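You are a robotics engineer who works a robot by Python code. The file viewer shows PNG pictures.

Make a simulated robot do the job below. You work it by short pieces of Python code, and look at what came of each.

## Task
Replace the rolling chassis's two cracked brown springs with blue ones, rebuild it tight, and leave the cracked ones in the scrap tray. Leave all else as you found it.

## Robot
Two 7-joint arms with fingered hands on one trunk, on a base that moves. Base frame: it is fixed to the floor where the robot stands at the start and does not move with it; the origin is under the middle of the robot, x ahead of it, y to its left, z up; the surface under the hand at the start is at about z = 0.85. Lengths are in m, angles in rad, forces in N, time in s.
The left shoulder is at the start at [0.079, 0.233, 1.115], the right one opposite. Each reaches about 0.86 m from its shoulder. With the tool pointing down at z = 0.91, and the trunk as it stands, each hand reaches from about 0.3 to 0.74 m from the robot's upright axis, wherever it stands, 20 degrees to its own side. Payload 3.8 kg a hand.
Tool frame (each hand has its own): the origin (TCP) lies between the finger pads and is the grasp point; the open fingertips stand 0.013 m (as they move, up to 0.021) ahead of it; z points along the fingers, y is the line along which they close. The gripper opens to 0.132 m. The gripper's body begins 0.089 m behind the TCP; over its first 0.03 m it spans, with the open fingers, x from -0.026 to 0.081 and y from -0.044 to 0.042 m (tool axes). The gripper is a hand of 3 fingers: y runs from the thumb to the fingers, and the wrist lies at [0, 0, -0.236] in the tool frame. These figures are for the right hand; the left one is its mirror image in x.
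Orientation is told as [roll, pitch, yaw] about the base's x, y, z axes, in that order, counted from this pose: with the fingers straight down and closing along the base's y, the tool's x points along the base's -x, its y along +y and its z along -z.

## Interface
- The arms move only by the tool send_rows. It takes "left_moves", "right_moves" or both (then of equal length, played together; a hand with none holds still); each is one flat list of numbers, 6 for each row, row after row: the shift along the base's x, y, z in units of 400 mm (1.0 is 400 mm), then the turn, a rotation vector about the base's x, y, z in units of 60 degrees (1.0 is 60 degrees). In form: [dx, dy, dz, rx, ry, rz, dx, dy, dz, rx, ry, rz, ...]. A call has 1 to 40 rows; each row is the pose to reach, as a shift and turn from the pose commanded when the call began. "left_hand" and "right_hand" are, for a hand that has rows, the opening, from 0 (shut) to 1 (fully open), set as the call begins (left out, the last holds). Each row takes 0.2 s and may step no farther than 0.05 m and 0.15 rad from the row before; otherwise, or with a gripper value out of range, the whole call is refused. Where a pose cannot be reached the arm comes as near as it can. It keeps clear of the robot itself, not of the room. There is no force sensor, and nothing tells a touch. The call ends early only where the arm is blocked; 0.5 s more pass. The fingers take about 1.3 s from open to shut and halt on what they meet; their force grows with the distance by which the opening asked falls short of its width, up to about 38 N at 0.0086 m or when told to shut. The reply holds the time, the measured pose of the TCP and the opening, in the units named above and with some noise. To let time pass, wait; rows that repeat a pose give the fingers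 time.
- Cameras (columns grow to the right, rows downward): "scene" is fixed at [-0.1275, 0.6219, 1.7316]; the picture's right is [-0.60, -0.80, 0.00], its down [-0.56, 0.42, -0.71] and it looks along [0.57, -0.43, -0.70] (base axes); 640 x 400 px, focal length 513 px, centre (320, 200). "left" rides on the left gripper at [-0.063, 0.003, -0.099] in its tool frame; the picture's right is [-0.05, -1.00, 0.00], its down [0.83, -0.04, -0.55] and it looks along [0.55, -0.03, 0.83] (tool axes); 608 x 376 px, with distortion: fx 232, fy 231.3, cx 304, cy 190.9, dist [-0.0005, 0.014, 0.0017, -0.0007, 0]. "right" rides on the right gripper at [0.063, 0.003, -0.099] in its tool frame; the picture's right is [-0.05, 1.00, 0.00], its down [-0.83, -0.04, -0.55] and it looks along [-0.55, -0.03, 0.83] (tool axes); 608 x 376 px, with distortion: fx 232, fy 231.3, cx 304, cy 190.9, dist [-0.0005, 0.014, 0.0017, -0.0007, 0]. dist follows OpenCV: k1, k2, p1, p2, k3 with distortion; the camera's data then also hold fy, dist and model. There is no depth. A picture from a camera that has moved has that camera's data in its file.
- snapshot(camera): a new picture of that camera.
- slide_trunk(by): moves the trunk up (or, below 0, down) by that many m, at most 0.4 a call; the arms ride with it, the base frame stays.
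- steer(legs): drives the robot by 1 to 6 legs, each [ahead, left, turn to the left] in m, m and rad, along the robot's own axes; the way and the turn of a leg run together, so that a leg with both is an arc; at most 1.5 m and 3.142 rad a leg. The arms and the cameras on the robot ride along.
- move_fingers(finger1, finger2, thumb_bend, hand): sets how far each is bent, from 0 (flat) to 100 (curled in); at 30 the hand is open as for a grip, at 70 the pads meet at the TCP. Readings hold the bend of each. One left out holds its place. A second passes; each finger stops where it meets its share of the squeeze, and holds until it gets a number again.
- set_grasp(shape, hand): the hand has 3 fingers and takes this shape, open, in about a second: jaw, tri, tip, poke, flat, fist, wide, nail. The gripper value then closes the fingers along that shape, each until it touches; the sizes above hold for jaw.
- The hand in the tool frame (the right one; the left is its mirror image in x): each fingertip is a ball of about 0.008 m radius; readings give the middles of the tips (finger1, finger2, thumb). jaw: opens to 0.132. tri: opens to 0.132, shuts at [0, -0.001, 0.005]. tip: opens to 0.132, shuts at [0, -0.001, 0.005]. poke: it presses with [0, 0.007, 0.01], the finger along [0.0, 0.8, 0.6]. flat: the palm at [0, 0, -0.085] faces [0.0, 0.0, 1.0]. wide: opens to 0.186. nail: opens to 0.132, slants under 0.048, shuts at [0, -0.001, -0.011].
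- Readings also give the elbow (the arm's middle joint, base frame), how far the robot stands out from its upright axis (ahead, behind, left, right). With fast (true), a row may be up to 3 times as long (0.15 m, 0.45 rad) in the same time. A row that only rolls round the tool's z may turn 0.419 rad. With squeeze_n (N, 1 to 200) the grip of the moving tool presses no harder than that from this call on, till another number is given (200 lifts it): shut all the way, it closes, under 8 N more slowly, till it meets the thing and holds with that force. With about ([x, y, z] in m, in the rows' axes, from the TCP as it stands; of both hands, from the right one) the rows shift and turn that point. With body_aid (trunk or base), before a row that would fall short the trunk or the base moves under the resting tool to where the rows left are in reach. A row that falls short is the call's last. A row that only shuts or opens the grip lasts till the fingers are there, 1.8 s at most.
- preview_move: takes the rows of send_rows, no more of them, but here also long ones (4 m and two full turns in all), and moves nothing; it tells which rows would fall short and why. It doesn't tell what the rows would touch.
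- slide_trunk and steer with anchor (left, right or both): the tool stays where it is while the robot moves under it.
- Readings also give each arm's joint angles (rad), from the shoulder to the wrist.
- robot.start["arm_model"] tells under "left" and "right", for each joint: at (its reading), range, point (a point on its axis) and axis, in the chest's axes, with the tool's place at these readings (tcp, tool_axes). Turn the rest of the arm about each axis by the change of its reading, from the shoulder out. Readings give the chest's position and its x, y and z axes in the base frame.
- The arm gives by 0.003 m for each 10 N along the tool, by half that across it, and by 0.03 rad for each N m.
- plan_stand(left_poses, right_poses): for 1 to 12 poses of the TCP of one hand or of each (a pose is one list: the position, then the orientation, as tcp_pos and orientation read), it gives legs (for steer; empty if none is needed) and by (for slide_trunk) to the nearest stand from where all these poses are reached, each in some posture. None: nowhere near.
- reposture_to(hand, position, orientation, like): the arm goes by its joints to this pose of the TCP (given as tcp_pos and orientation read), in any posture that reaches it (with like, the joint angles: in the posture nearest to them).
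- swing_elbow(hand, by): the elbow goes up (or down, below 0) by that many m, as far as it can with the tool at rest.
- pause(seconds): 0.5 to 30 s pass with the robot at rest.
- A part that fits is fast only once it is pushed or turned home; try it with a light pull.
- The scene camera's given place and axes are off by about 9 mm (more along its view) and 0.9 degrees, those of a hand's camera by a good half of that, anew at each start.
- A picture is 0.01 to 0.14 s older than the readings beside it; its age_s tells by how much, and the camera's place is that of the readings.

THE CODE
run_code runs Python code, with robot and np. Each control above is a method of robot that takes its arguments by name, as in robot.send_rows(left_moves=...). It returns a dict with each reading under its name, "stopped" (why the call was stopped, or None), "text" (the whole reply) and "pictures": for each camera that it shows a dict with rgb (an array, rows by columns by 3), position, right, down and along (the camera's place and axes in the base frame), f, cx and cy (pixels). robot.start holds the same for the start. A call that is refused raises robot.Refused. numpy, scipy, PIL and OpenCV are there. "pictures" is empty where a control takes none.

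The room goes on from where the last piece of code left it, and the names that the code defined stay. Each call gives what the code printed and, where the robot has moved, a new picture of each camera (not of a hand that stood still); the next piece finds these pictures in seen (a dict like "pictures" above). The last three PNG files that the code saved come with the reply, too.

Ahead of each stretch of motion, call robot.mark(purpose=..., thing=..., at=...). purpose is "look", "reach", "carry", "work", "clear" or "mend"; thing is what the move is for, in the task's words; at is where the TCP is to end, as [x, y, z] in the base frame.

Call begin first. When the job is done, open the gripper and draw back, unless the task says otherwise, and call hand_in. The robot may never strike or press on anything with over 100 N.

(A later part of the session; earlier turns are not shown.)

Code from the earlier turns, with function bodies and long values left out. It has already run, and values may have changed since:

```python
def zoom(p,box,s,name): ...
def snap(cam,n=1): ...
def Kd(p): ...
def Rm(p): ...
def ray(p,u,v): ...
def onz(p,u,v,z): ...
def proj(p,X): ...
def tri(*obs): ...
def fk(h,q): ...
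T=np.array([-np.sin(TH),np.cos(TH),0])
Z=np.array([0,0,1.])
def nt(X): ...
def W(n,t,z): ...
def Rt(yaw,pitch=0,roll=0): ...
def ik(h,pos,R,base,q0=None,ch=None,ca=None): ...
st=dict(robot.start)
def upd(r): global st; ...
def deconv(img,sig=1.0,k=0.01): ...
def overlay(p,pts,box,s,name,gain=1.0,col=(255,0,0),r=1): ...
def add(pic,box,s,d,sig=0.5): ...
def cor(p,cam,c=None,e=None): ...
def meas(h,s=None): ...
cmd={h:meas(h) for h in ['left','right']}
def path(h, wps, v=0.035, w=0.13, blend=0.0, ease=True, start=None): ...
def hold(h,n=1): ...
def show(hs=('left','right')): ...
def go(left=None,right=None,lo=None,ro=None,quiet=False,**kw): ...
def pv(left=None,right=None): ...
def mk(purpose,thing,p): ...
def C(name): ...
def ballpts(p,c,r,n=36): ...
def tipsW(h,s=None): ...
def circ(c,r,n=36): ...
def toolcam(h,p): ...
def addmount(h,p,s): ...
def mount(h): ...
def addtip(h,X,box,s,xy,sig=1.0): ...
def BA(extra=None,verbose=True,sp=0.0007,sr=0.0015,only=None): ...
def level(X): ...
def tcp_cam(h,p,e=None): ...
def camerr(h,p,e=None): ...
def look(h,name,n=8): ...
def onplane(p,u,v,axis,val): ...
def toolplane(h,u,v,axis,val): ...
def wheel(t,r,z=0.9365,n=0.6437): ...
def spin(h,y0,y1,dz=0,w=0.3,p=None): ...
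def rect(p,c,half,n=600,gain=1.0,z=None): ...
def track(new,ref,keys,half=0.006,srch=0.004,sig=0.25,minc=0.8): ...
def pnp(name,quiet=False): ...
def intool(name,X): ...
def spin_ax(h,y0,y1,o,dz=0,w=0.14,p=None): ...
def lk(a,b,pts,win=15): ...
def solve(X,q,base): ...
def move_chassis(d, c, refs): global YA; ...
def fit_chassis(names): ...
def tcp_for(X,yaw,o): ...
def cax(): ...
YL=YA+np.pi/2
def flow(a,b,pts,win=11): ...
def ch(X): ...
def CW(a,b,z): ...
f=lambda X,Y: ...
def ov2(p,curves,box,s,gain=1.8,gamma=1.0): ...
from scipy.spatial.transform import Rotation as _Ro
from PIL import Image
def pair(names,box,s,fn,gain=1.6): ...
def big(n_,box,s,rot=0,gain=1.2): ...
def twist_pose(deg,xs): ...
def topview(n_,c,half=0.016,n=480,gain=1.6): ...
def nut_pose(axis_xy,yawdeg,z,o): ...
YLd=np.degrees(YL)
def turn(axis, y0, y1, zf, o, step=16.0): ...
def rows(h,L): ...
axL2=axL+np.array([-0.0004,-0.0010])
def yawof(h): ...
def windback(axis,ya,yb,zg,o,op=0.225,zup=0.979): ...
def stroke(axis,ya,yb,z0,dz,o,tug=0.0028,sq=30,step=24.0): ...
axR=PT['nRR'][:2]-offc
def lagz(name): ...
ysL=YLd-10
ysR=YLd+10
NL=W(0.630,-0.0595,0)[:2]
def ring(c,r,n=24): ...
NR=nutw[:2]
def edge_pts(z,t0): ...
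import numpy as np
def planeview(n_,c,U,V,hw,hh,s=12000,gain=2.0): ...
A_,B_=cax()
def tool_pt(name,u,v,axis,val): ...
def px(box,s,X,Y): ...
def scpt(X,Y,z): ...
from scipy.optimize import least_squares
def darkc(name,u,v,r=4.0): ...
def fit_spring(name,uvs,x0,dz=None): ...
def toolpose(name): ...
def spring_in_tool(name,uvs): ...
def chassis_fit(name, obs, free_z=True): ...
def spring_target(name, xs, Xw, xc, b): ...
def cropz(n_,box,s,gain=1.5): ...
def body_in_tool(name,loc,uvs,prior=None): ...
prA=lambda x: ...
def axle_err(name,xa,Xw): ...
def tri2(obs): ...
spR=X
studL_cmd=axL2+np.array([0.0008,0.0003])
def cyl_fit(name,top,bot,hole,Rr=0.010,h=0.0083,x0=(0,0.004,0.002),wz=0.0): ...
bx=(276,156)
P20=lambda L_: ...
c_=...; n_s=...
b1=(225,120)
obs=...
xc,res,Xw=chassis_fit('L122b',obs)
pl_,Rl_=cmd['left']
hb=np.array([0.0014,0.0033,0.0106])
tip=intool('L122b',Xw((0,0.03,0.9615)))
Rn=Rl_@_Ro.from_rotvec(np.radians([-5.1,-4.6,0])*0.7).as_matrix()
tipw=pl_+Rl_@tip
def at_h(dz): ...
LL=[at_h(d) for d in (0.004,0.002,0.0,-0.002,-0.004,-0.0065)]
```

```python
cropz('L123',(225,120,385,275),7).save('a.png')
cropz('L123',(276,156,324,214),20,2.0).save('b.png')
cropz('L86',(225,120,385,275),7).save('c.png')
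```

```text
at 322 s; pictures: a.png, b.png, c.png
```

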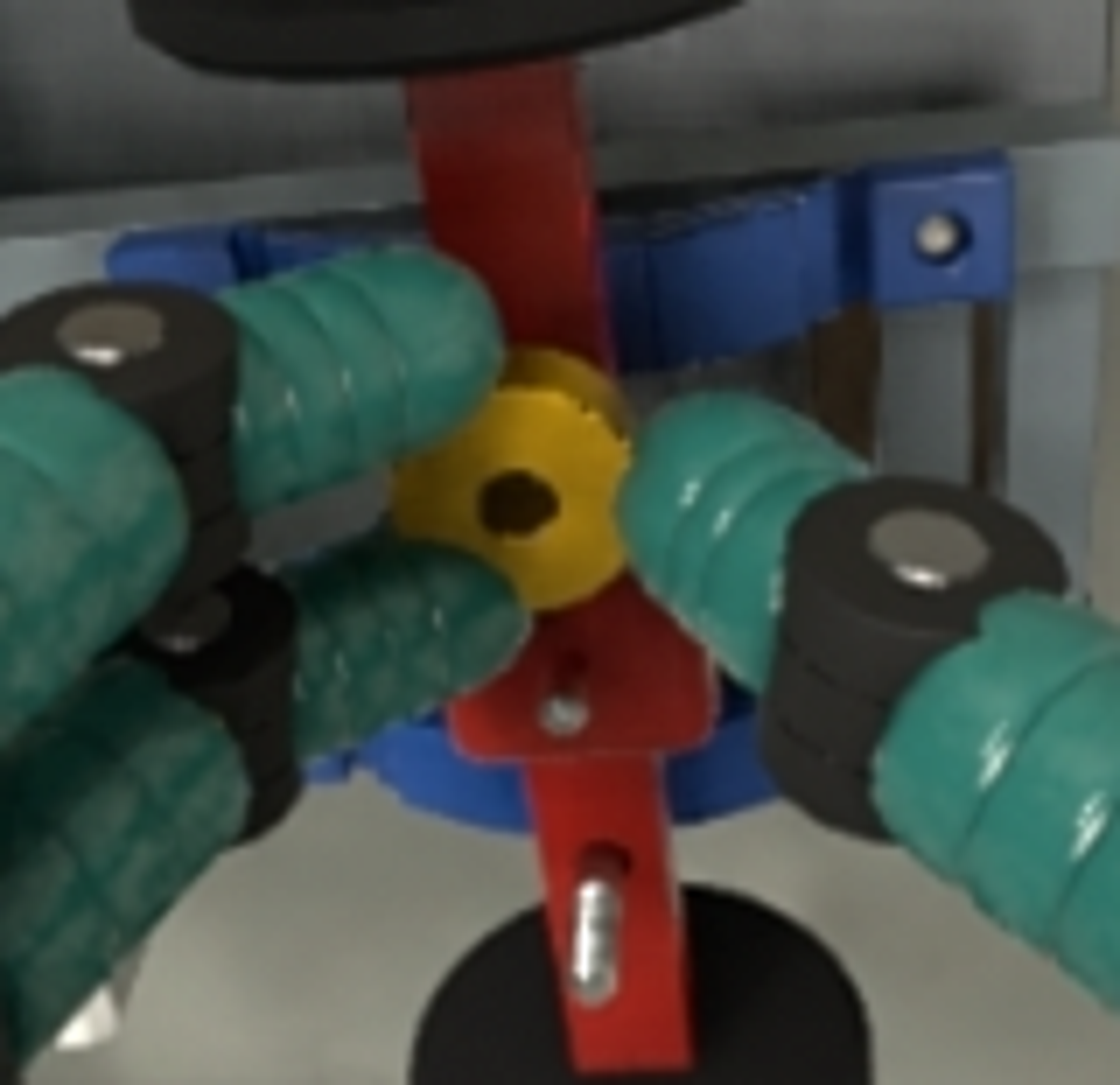

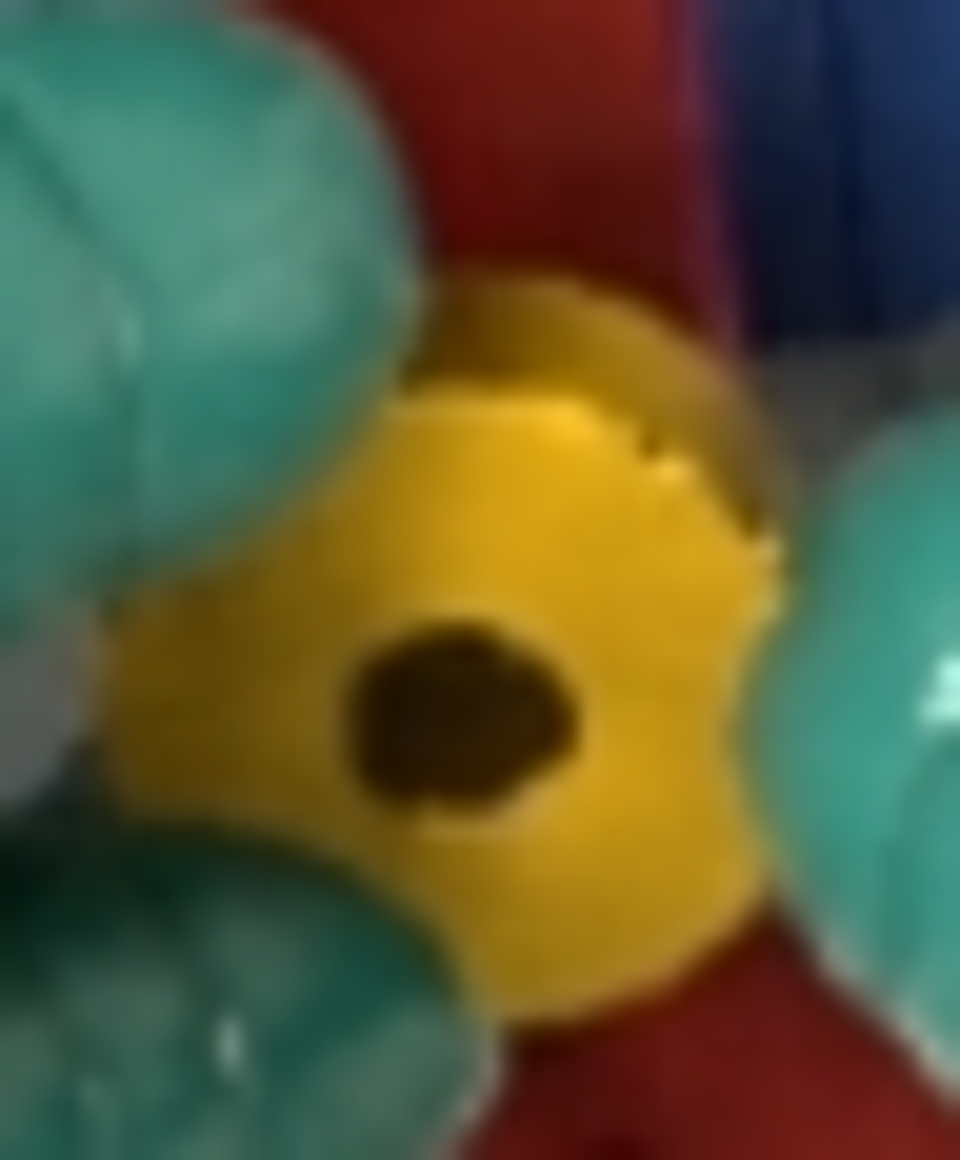

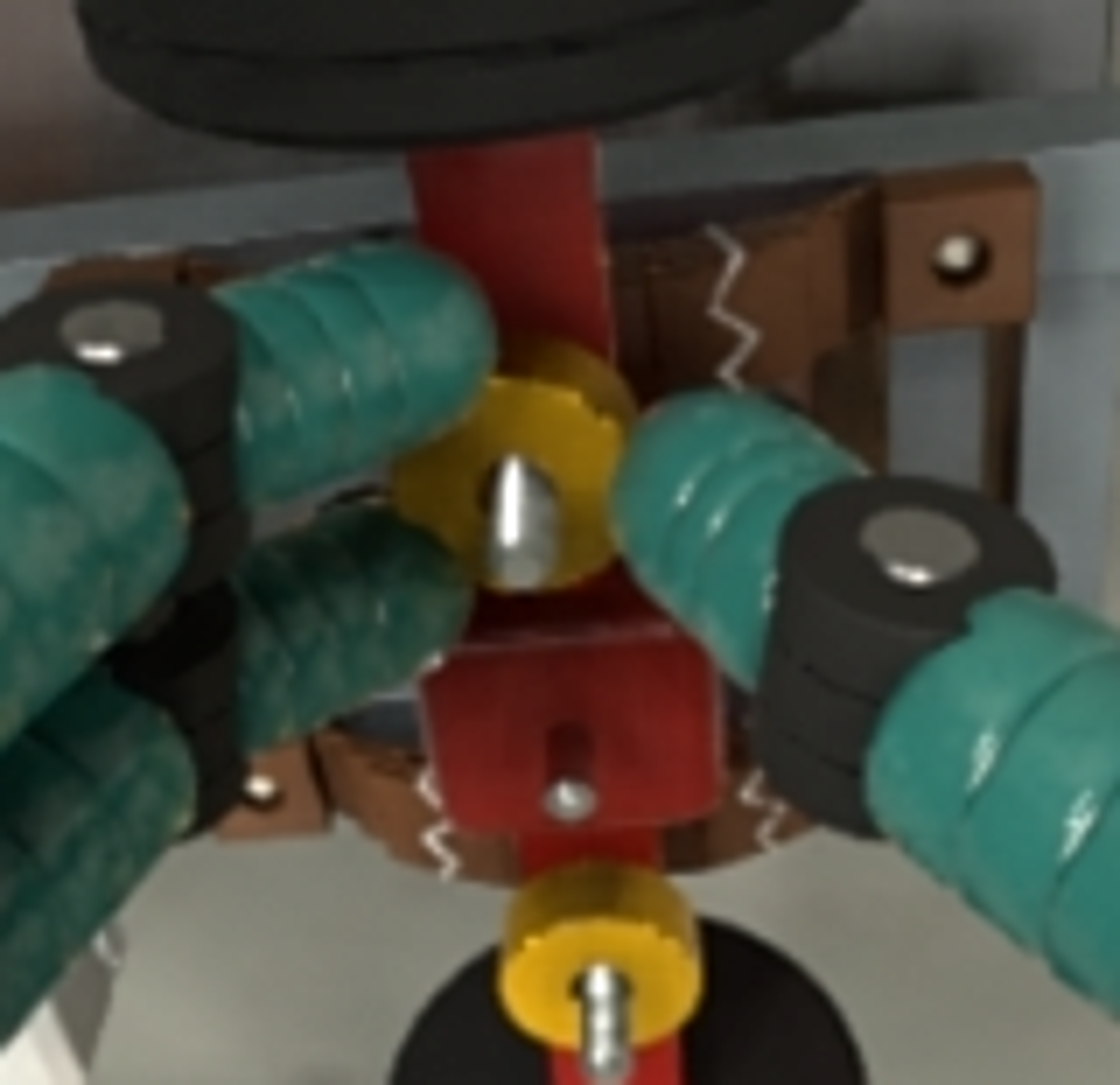

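```python
b1=(225,120); bx=(276,156)
obs=[((0.04,0.03,0.9183),px(b1,7,936,235)),((0,-0.03,0.9615),px(b1,7,594,993)),((0,0,0.9545),px(b1,7,563,715))]
xc,res,Xw=chassis_fit('L123',obs); print(np.round(xc[:3]*1e3,2),np.degrees(xc[3]),res)
tip=intool('L123',Xw((0,0.03,0.9615))); print('stud tip in tool',np.round(tip*1e3,2))
obs=[((0.04,0.03,0.9183),px(b1,7,958,251)),((-0.04,-0.03,0.9183),px(b1,7,258,787)),((0,-0.03,0.9615),px(b1,7,606,1068)),((0,0,0.9545),px(b1,7,569,799)),((0,0.03,0.9615),px(b1,7,523,571))]
xc0,res,Xw0=chassis_fit('L86',obs); print(np.round(xc0[:3]*1e3,2),np.degrees(xc0[3]),res)
for z in (0.948,0.949,0.950,0.951): print(z,np.round(intool('L86',Xw0((0,0.03,z)))*1e3,2),np.round(np.array(proj(C('L86'),Xw0((0,0.03,z)))).ravel(),1))
print('hole px',px(b1,7,517,492))
P7=lambda L_:[px(b1,7,*u) for u in L_]
for Rr in (0.010,0.0098,0.0096):
    c0,n0,res=cyl_fit('L86',P7([(510,377),(560,385),(610,420),(600,565),(560,587),(490,588),(393,485)]),P7([(520,340),(560,340),(600,360),(630,395)]),px(b1,7,517,490),Rr=Rr)
    c_,n_s,res=cyl_fit('L123',P20([(470,385),(580,400),(685,465),(775,550),(770,900),(660,990),(530,1025),(98,680),(108,770)]),P20([(440,270),(530,272),(620,292),(700,340),(760,420),(790,490)]),px(bx,20,458,718),Rr=Rr)
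    print(Rr,'L86',np.round(c0*1e3,2),np.round(np.degrees(n0[:2]),1),' now',np.round(c_*1e3,2),np.round(np.degrees(n_s[:2]),1),'bottom',np.round((c_+n_s*0.0083)*1e3,2))
```

```text
[ 0.32 -1.3   0.6 ] 0.36696231372946764 [ 0.02  0.12  0.16  0.09 -0.17 -0.2 ]
stud tip in tool [2.13 4.53 7.16]
[ 0.38  0.45 -0.7 ] -0.29234485571667446 [-0.26  0.53  0.44 -0.07 -0.03  1.19  0.04 -0.82 -0.08 -0.6 ]
0.948 [0.15 3.25 5.76] [299.7 186.2]
0.949 [0.15 3.25 4.76] [299.7 187.2]
0.95 [0.15 3.25 3.76] [299.6 188.2]
0.951 [0.15 3.25 2.76] [299.6 189.2]
hole px (298.3571428571429, 189.78571428571428)
0.01 L86 [2.58 3.97 6.14] [ 4.7 -3.9]  now [0.6  3.8  1.14] [ 7.1 -1.2] bottom [1.63 3.63 9.38]
0.0098 L86 [1.31 3.96 4.25] [ 5.1 -4. ]  now [-0.7   3.79 -0.77] [ 7.4 -1.1] bottom [0.37 3.62 7.46]
0.0096 L86 [0.03 3.95 2.34] [ 5.5 -4.1]  now [-2.02  3.78 -2.69] [ 7.8 -1.1] bottom [-0.89  3.62  5.53]
at 322 s; pictures: none, as the robot has not moved
```

```python
P,R=toolpose('L123'); pl_,Rl_=cmd['left']
# stud tip in command coordinates (remove the 4 mm of lag in z)
tipw=pl_+Z*0.0038+Rl_@tip
hb=np.array([-0.0010,0.0041,0.0067]); Rn=Rt(np.radians(ysL))
print(np.round((tipw[:2]-studL_cmd)*1e3,1),tipw[2])
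LL=[(pl_+Z*0.0055,Rl_)]+[at_h(d) for d in (0.0025,0.0005,-0.0015,-0.0035,-0.006)]
mk('mend','left rear spacer',LL[-1][0])
r=go(left=LL)
look('left','L124')
pair(['L123','L124'],(276,156,324,214),14,'a.png',gain=2.0)
```

```text
[-1.4  0.3] 0.9625211587538304
left ntz [ 0.6389 -0.1922  0.9626] err mm [ 0.7  0.4 -0.6] rot err [ 0.     0.003 -0.001] w 0.0102 tips [[-0.0119, 0.0131, 0.0048], [0.0119, 0.0109, 0.005], [-0.0004, -0.0133, 0.0028]] q [2.142, 0.625, -1.368, 1.346, -1.353, 1.602, 1.094]
L124 cam err [ 0.4 -0.5  0.2] [-0.003   0.0025  0.0005]
at 324 s; pictures: scene, left, a.png
```

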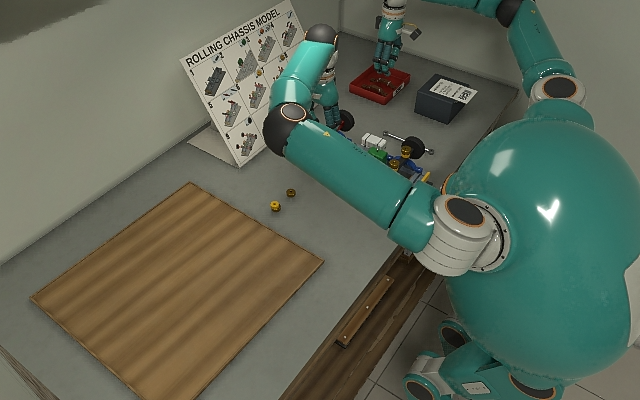

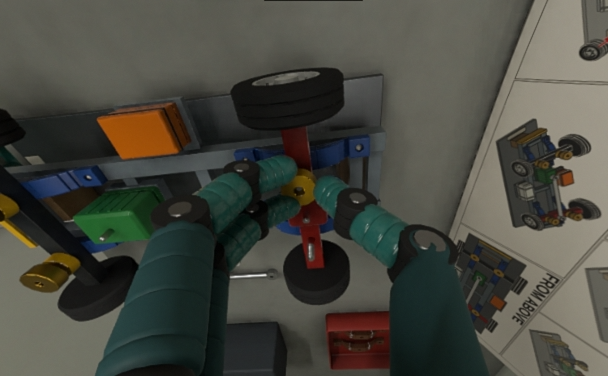

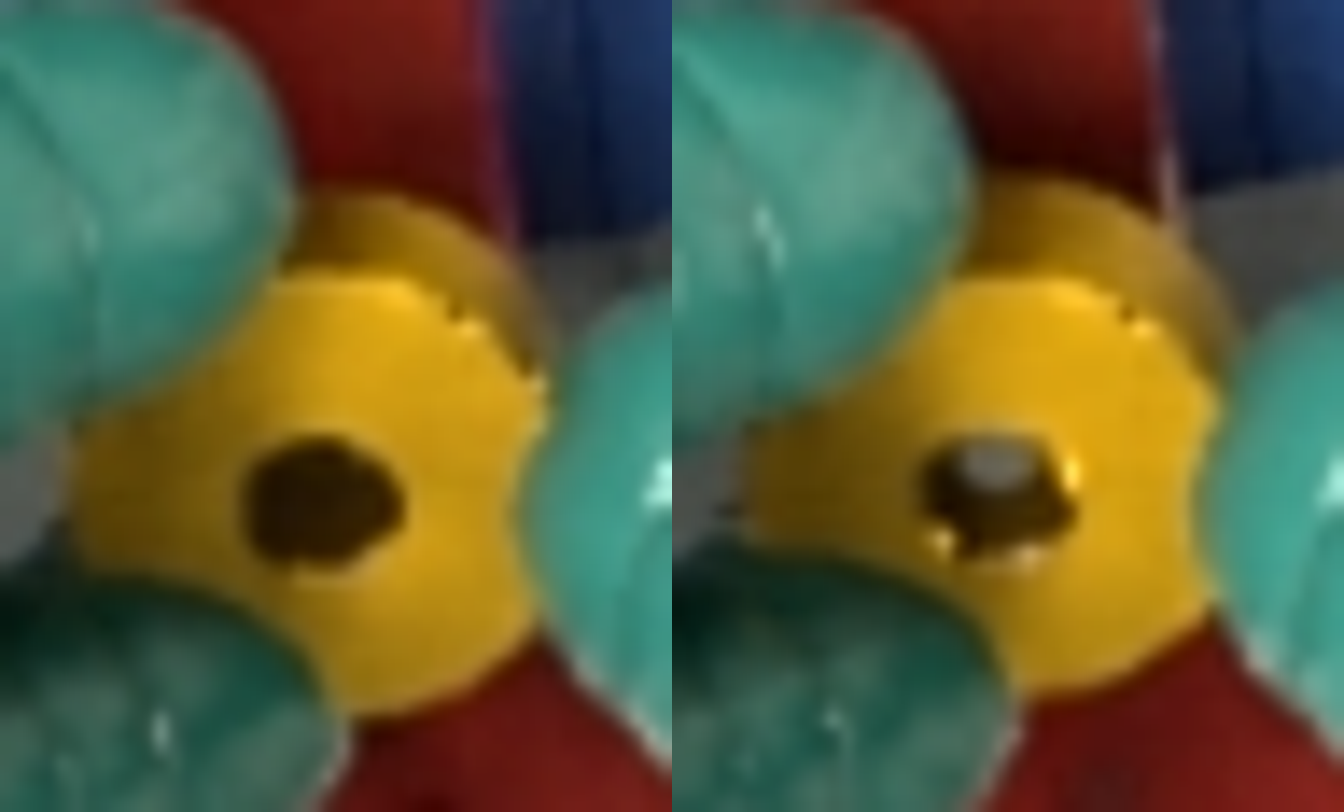

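```python
pl_,Rl_=cmd['left']
studL_cmd=(pl_+Rl_@np.array([0.0,0.004,0]))[:2]; print(np.round((studL_cmd-axL2)*1e3,1))
s0=np.append(pl_[:2],0.9513)
mk('carry','left rear spacer',s0)
go(left=[(np.append(pl_[:2],z),Rl_) for z in (0.958,0.954,0.9513)])
look('left','L125')
Rs_=Rt(YL)
hS,_=nut_pose(spR[:2]+np.array([-0.0005,0.0014]),YLd,0.897,(0.0,0.0037))
LL=[(s0,Rl_),(s0+Z*0.004,Rl_)]
LL+=path('left',[(np.append(s0[:2],0.987),Rl_,0.018),(np.append(hS[:2],0.98)+T*-0.03,Rs_,0.04),(hS,Rs_,0.028)],blend=0.02,start=LL[-1])
mk('reach','right rear spacer',hS)
r=go(left=LL,lo=0.225)
look('left','L126')
Image.fromarray(np.hstack([topview('L126',np.append(spR[:2],0.8725)),topview('L126',np.append(NL,0.8642))])).save('b.png')
print(np.round(intool('L126',np.append(spR[:2],0.8725))*1e3,1))
ps=snap('scene',8); zoom(ps,(295,105,375,175),12,'a.png')
```

```text
[-0.3 -0.4]
left ntz [ 0.6388 -0.1925  0.9537] err mm [0.6 0.1 2.4] rot err [-0.002  0.003 -0.   ] w 0.0109 tips [[-0.0118, 0.0134, 0.0045], [0.0122, 0.0101, 0.0044], [-0.0004, -0.0133, 0.0028]] q [2.126, 0.623, -1.374, 1.354, -1.365, 1.587, 1.098]
L125 cam err [-0.7 -1.2  1.2] [-0.0025  0.0041  0.0024]
left ntz [0.6384 0.0044 0.8958] err mm [-0.4  1.6 -1.2] rot err [ 0.004  0.    -0.004] w 0.0291 tips [[-0.012, 0.0232, 0.0053], [0.0121, 0.0222, 0.0052], [0.0006, -0.0245, 0.0044]] q [1.944, 1.148, -1.412, 1.742, -1.424, 1.477, 1.091]
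L126 cam err [-0.9  0.6 -1.6] [ 0.0022  0.0019 -0.0011]
[ 2.1  2.8 22.9]
at 328 s; pictures: scene, left, b.png, a.png
```

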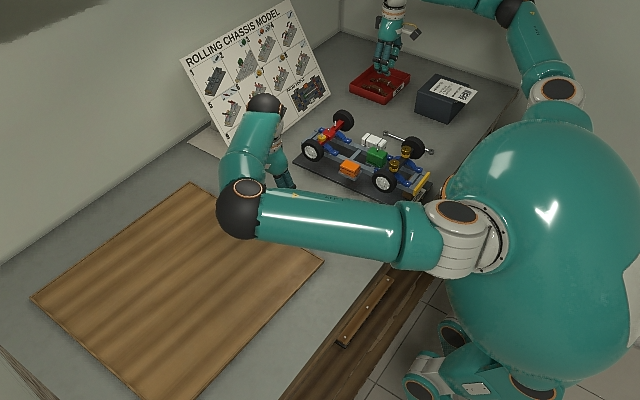

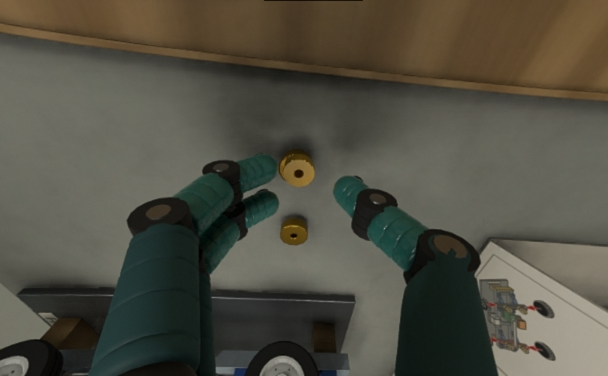

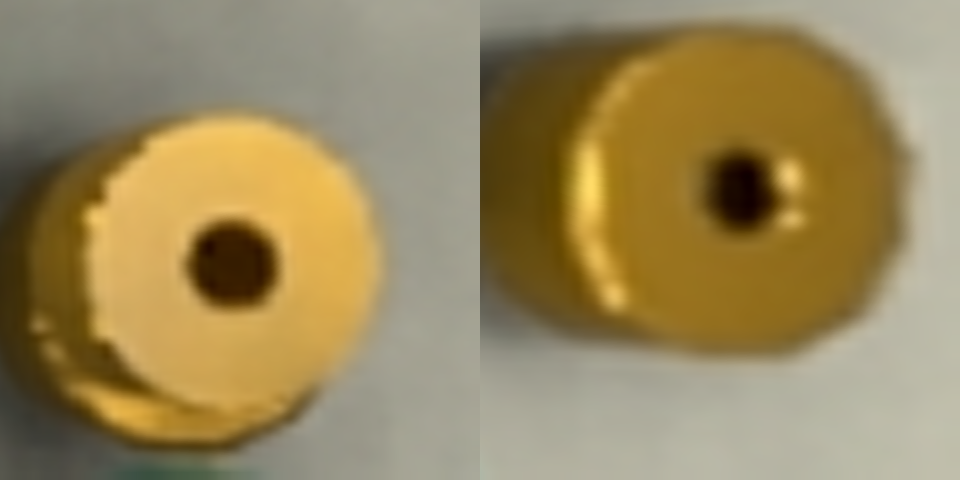

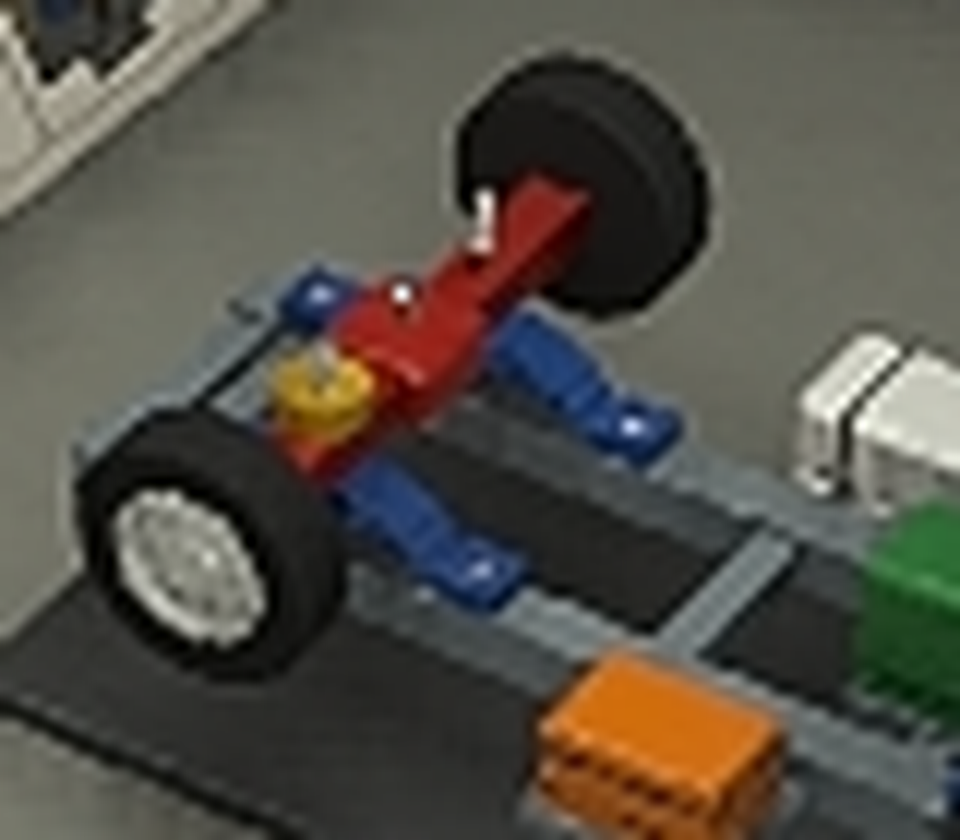

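```python
X=onz(C('L126'),*darkc('L126',298.5,173.5,6),0.8725); it=intool('L126',X); print(np.round(it*1e3,1))
NL=np.append(NL,0)[:2]+A_[:2]*0.0032+B_[:2]*-0.0014
pl_,Rl_=cmd['left']
g=pl_+Rl_@(it-np.array([0.0,0.0036,0.0026]))
mk('reach','right rear spacer',g)
go(left=path('left',[(g+Z*0.008,Rl_,0.011),(g,Rl_,0.008)]),quiet=True)
r=go(left=hold('left',3),lo=0.02,squeeze_n=14)
look('left','L127')
pair(['L127','L87'],(276,156,324,214),14,'a.png',gain=2.0)
```

```text
[ 1.6  4.5 22.9]
left ntz [0.6388 0.0012 0.8767] err mm [0.8 0.  0. ] rot err [ 0.005 -0.001 -0.002] w 0.0124 tips [[-0.0119, 0.0156, 0.005], [0.0117, 0.0129, 0.0044], [0.0001, -0.0125, 0.0033]] q [1.915, 1.131, -1.424, 1.74, -1.454, 1.447, 1.101]
L127 cam err [ 0.3 -1.6 -0.7] [ 0.0031  0.0014 -0.0019]
at 331 s; pictures: scene, left, a.png
```

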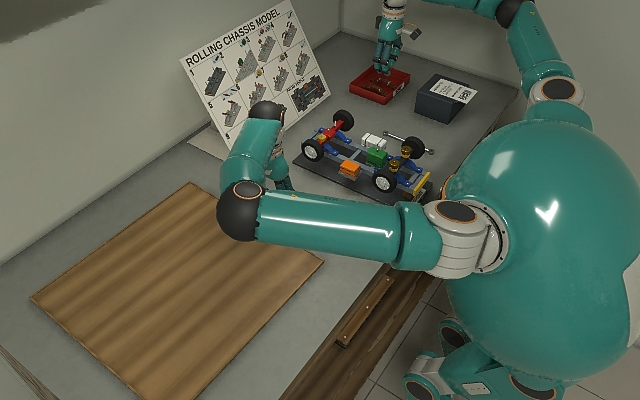

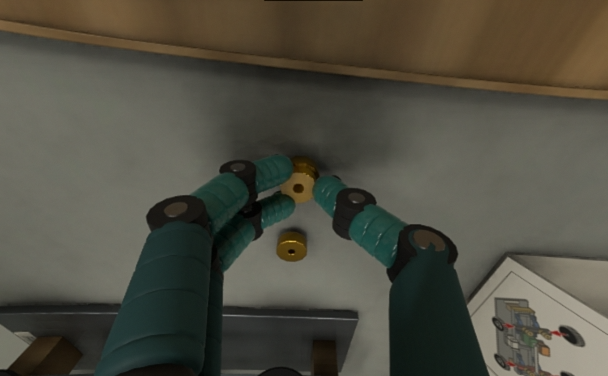

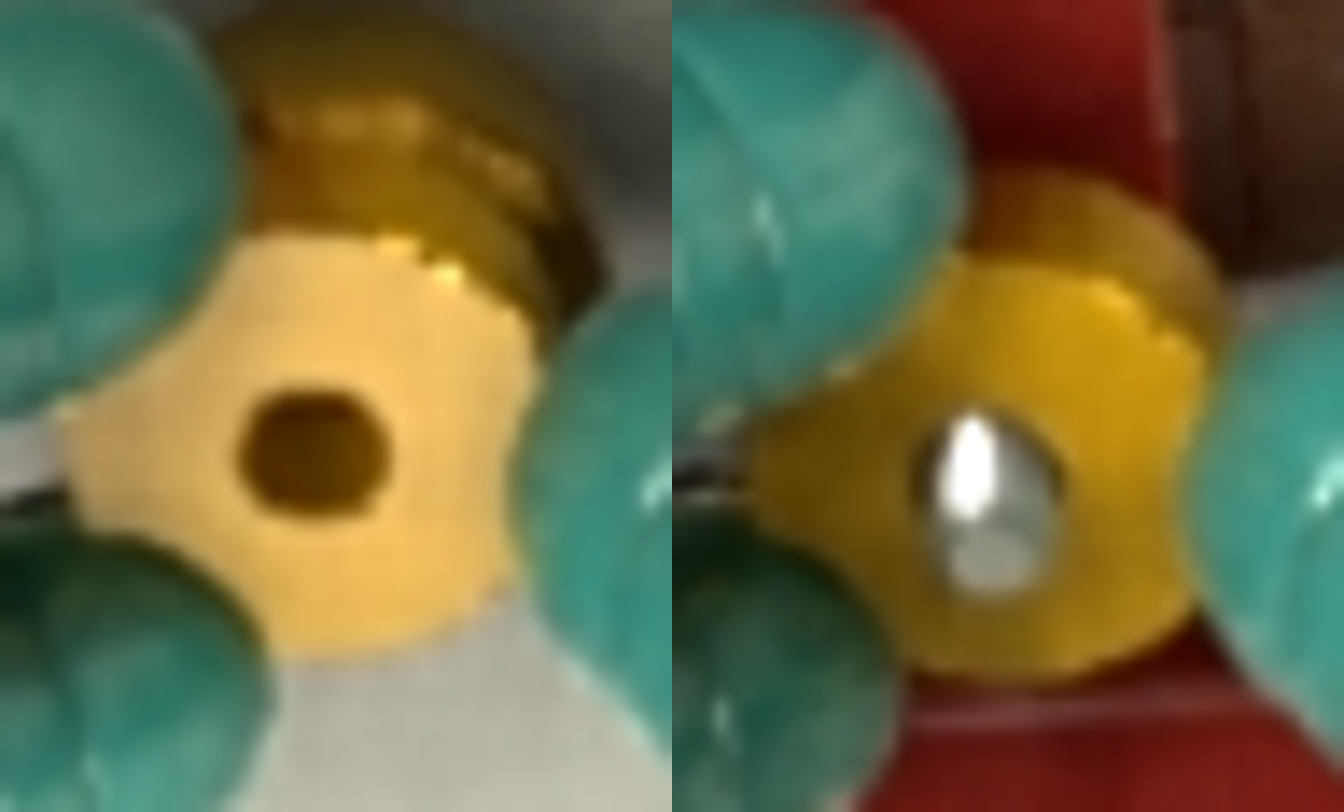

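```python
oS=(-0.0006,0.004); studR_cmd=axR+np.array([-0.0008,-0.0005])
pl_,Rl_=cmd['left']
hp,hR=nut_pose(studR_cmd,ysR,0.9775,oS)
LL=[(pl_+Z*0.005,Rl_)]
LL+=path('left',[(np.append(pl_[:2],0.97),Rl_,0.03),(hp+Z*0.02+T*0.13,hR,0.04),(hp+Z*0.014,hR,0.04),(hp,hR,0.012)],blend=0.015,start=LL[-1])
mk('carry','right rear spacer',hp)
r=go(left=LL)
look('left','L128')
cropz('L128',(225,25,405,225),6).save('a.png')
pair(['L128','L87'],(276,156,324,214),14,'b.png',gain=2.0)
```

```text
left ntz [ 0.6403 -0.2508  0.9779] err mm [0.6 0.9 0.4] rot err [-0.004  0.002 -0.006] w 0.0119 tips [[-0.0119, 0.0156, 0.005], [0.0115, 0.0133, 0.0055], [0.0001, -0.0125, 0.0033]] q [2.199, 0.44, -1.368, 1.119, -1.34, 1.627, 1.407]
L128 cam err [ 2.2 -0.6  0.2] [-0.0017  0.0017 -0.0031]
at 334 s; pictures: scene, left, a.png, b.png
```

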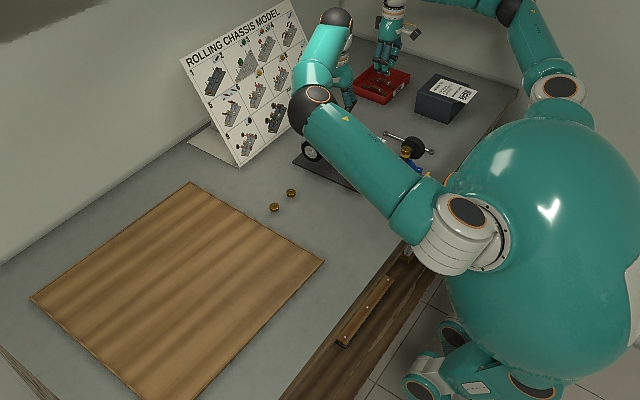

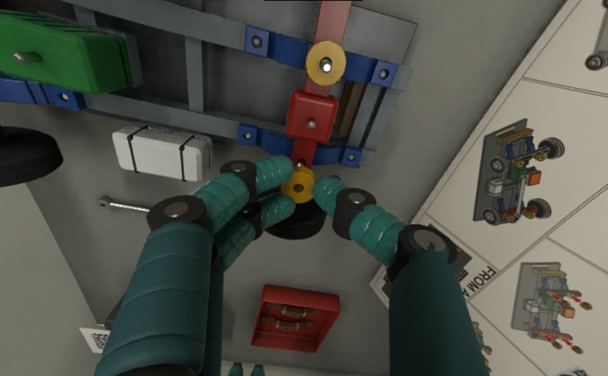

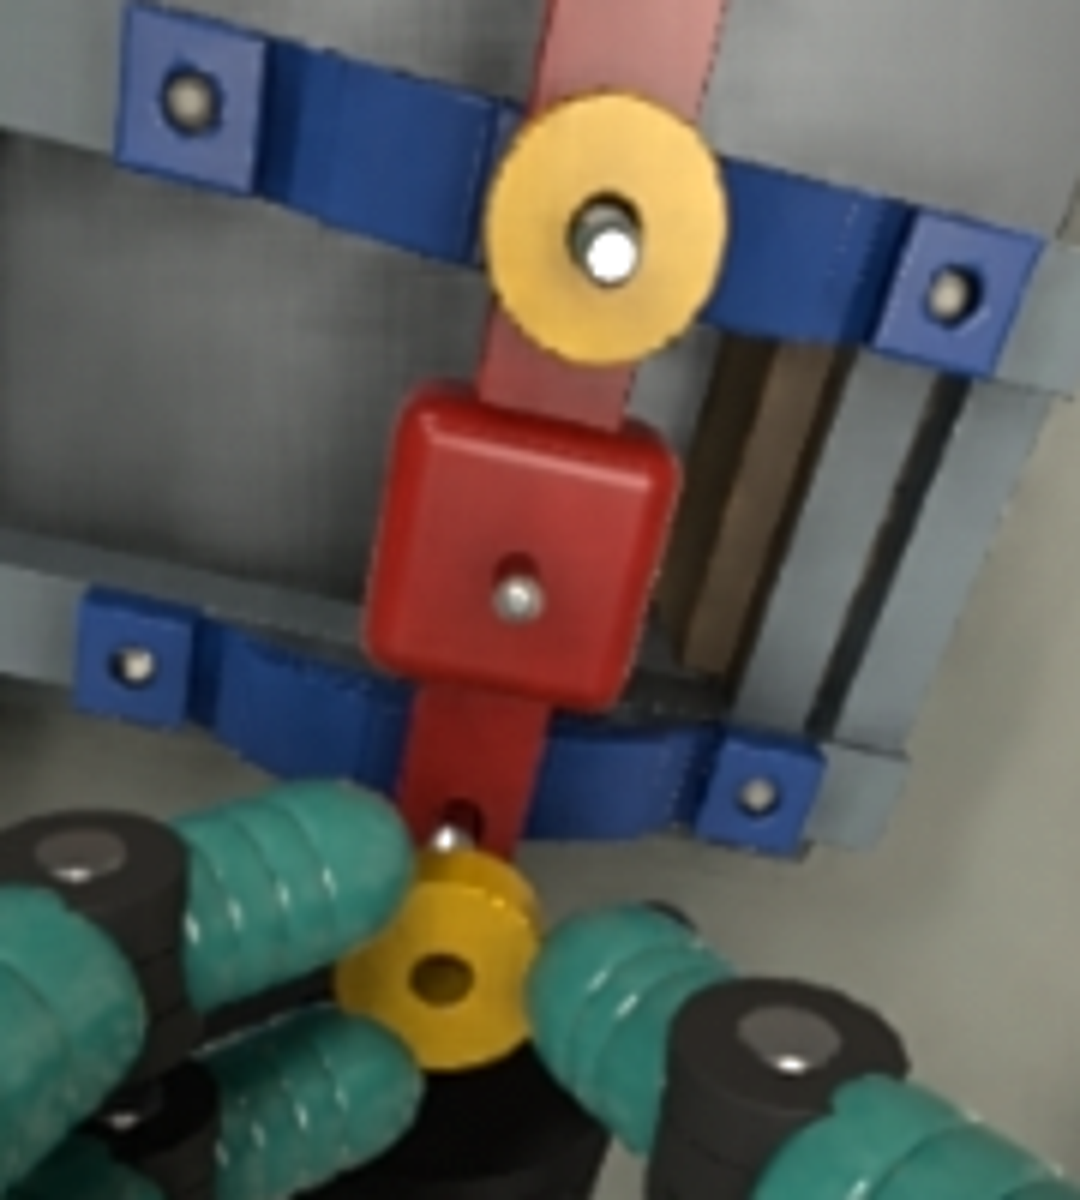

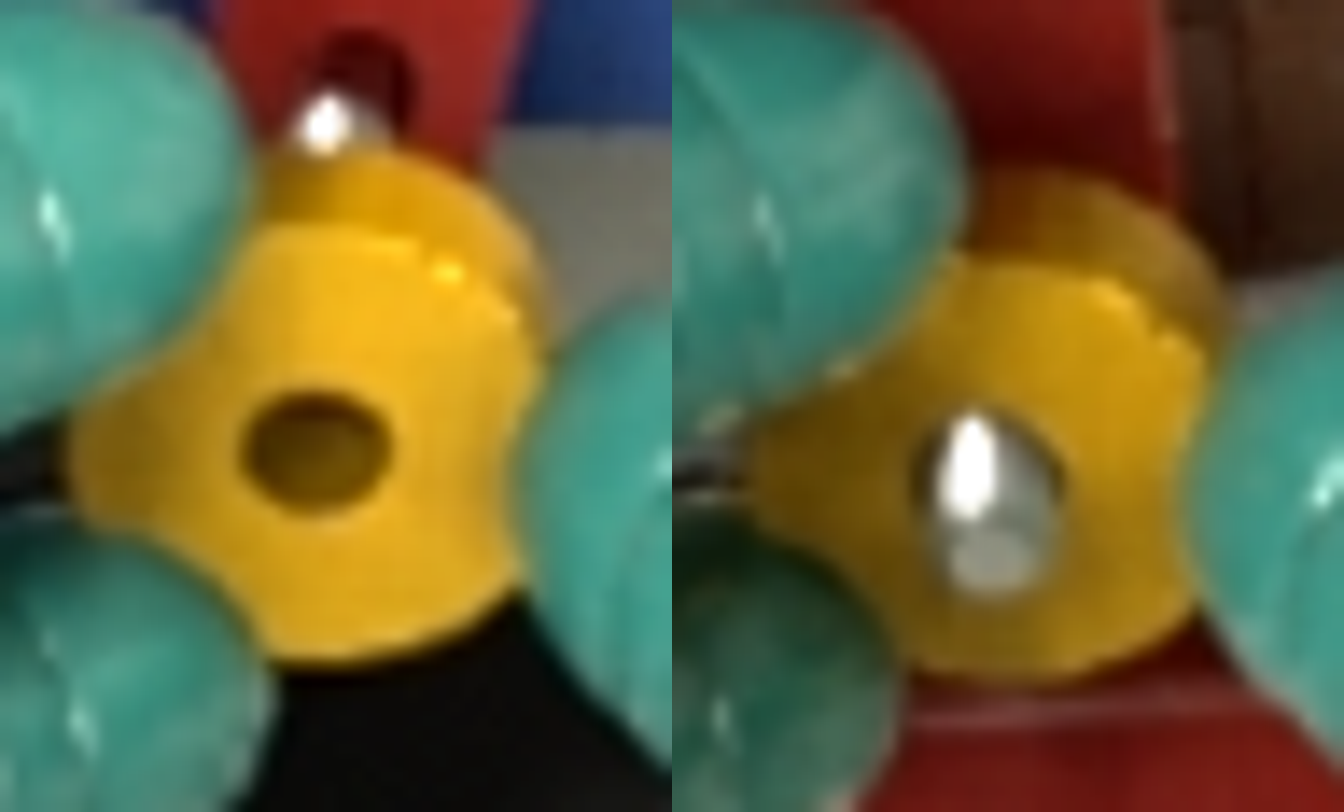

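```python
bx=(225,25,425,185)
obs=[((-0.04,0.03,0.9183),px(bx,6,188,99)),((0.04,0.03,0.9183),px(bx,6,948,295)),((-0.04,-0.03,0.9183),px(bx,6,136,663)),((0.04,-0.03,0.9183),px(bx,6,759,793)),((0,0.03,0.9615),px(bx,6,609,257)),((0,0,0.9545),px(bx,6,518,598))]
x_,res_,Xw_=chassis_fit('L128',obs); print(np.round(x_,4),res_)
sR=Xw_((0,-0.03,0.9615)); print('stud tip in tool',np.round(intool('L128',sR),4), sR)
print(toolpose('L128'))
im=cropz('L128',(225,25,425,225),5,1.6); im.save('a.png')
Image.fromarray(np.asarray(C('L128')['rgb'])).save('b.png')
print(proj(C('L128'),sR))
```

```text
[ 0.001  -0.0012 -0.001  -0.0023] [ 0.22  0.09 -0.34  0.35  0.47  0.43 -0.04  0.7   0.01 -0.91 -0.25 -0.11]
stud tip in tool [-0.0001  0.0039  0.0172] [ 0.684  -0.0554  0.9605]
(array([ 0.6875, -0.0535,  0.9777]), array([[ 0.4799, -0.8773, -0.0011],
       [-0.8773, -0.4799, -0.0021],
       [ 0.0013,  0.002 , -1.    ]]))
[[299.1087 175.5555]]
at 334 s; pictures: a.png, b.png
```

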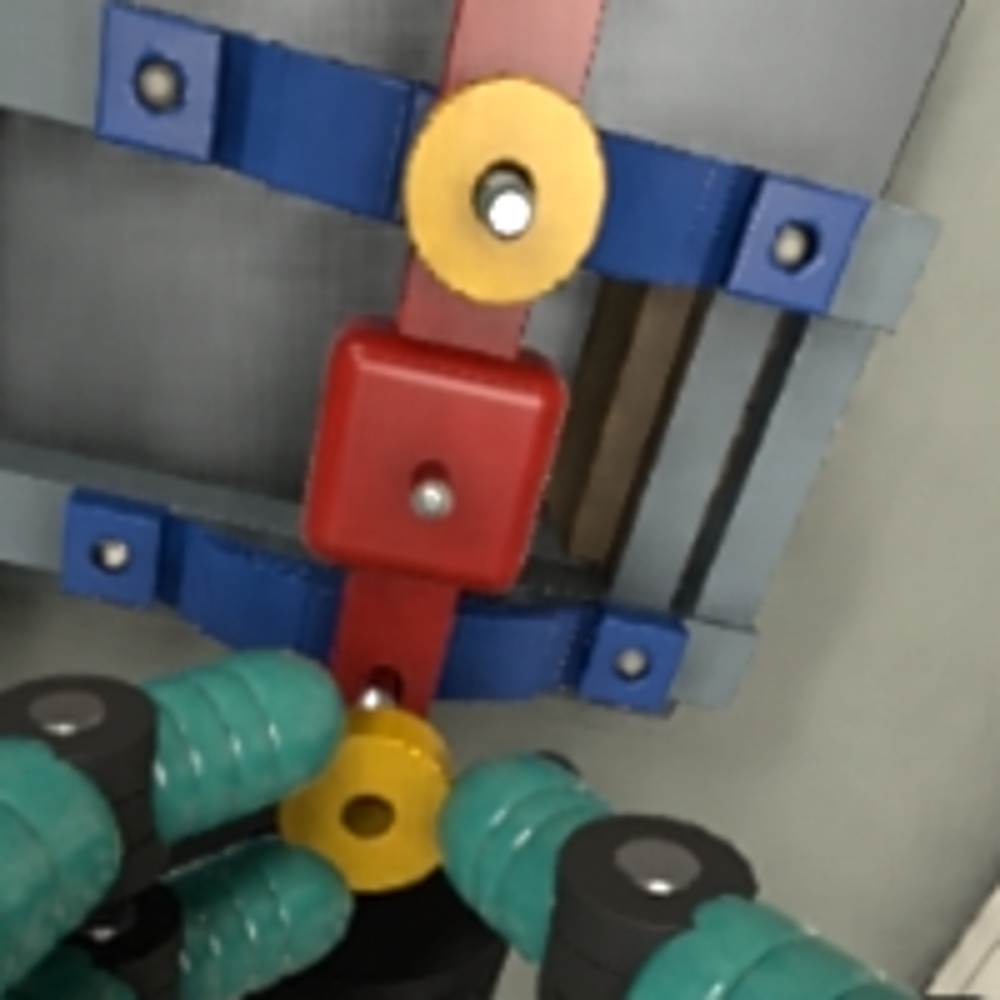

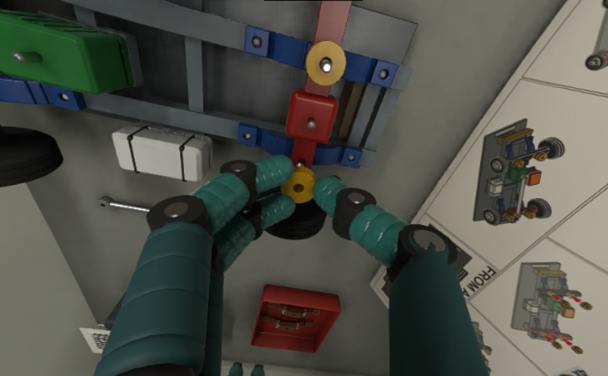

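```python
for z in (0.9415,0.95,0.9615): print(z,(np.array(proj(C('L128'),Xw_((0,-0.03,z)))).ravel()+0.5-np.array([225,25]))*5)
Rs=Rt(np.radians(ysR)); studR_cmd=studR_cmd+(Rs@np.array([0.0005,-0.0001,0]))[:2]
mk('carry','right spacer',nut_pose(studR_cmd,ysR,0.953,oS)[0])
go(left=[nut_pose(studR_cmd,ysR,z,oS) for z in (0.976,0.9735,0.971,0.9685,0.966)])
look('left','L129'); print('lag',st['left_tcp_pos'][2]-cmd['left'][0][2])
pair(['L128','L129'],(250,120,350,220),6,'a.png')
```

```text
0.9415 [377.1068 680.2055]
0.95 [375.4907 710.0757]
0.9615 [373.0433 755.2774]
left ntz [ 0.6412 -0.2524  0.9658] err mm [ 1.4 -0.3 -0.2] rot err [-0.006  0.002 -0.006] w 0.0118 tips [[-0.0119, 0.0156, 0.005], [0.0115, 0.0133, 0.0055], [0.0001, -0.0125, 0.0033]] q [2.182, 0.436, -1.375, 1.126, -1.351, 1.607, 1.412]
L129 cam err [-0.6 -1.2 -0.9] [-0.0045  0.0026 -0.0054]
lag -0.00019999999999997797
at 335 s; pictures: scene, left, a.png
```

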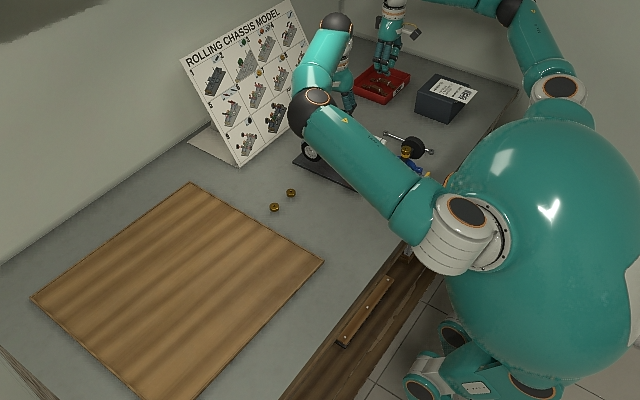

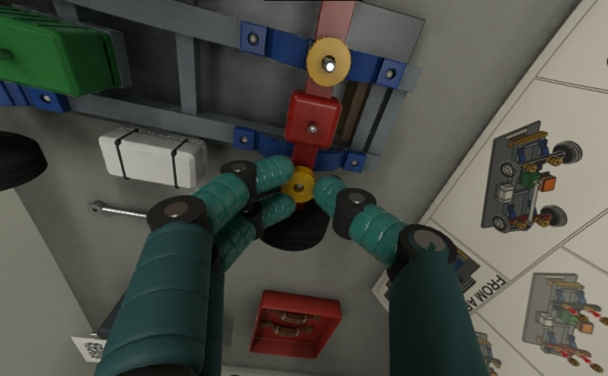

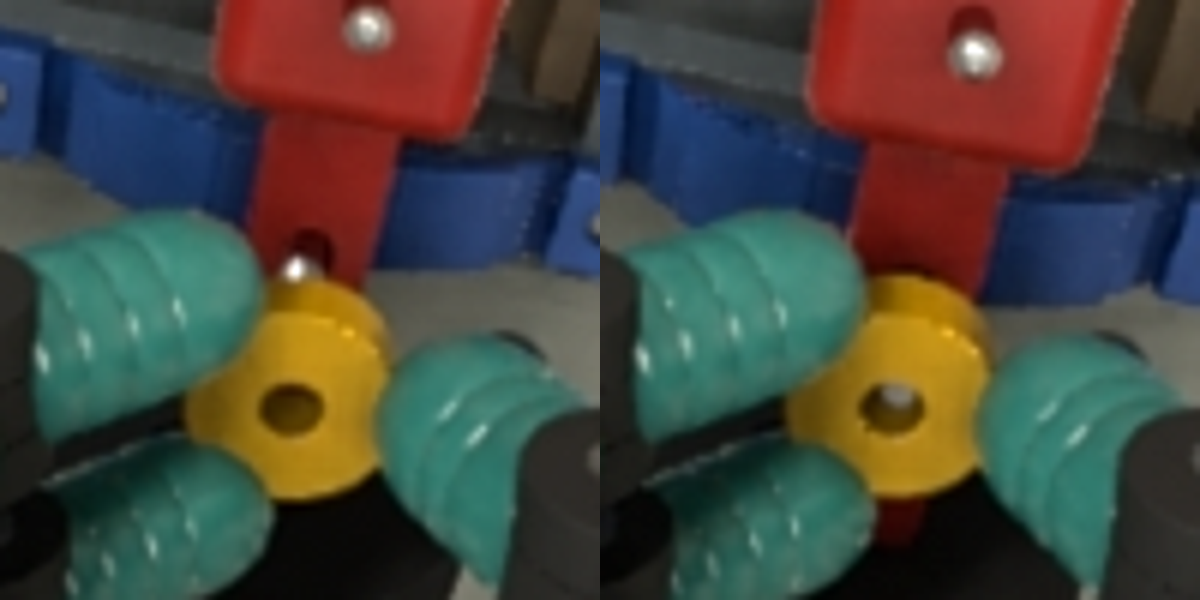

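```python
go(left=[nut_pose(studR_cmd,ysR,z,oS) for z in (0.9625,0.959,0.956,0.954,0.953)])
look('left','L130'); print('lag',st['left_tcp_pos'][2]-cmd['left'][0][2])
pair(['L129','L130'],(250,120,350,220),6,'a.png')
print(NL,NR,nt(NL),nt(NR))
```

```text
left ntz [ 0.6397 -0.2516  0.9528] err mm [-0.2  0.5 -0.2] rot err [-0.006  0.002 -0.006] w 0.0113 tips [[-0.0123, 0.0139, 0.0043], [0.0116, 0.0124, 0.0037], [0.0001, -0.0129, 0.0039]] q [2.162, 0.435, -1.384, 1.14, -1.363, 1.588, 1.419]
L130 cam err [ 0.  -1.3  0.4] [-0.0055  0.0018 -0.0048]
lag -0.00019999999999997797
Traceback (most recent call last):
  File "code167", line 4, in <module>
    print(NL,NR,nt(NL),nt(NR))
                ~~^^^^
  File "code5", line 3, in nt
    def nt(X): X=np.array(X); return np.stack([X@N,X@T,X[...,2]],-1)
                                               ~^~
ValueError: matmul: Input operand 1 has a mismatch in its core dimension 0, with gufunc signature (n?,k),(k,m?)->(n?,m?) (size 3 is different from 2)
at 336 s; pictures: scene, left, a.png
```

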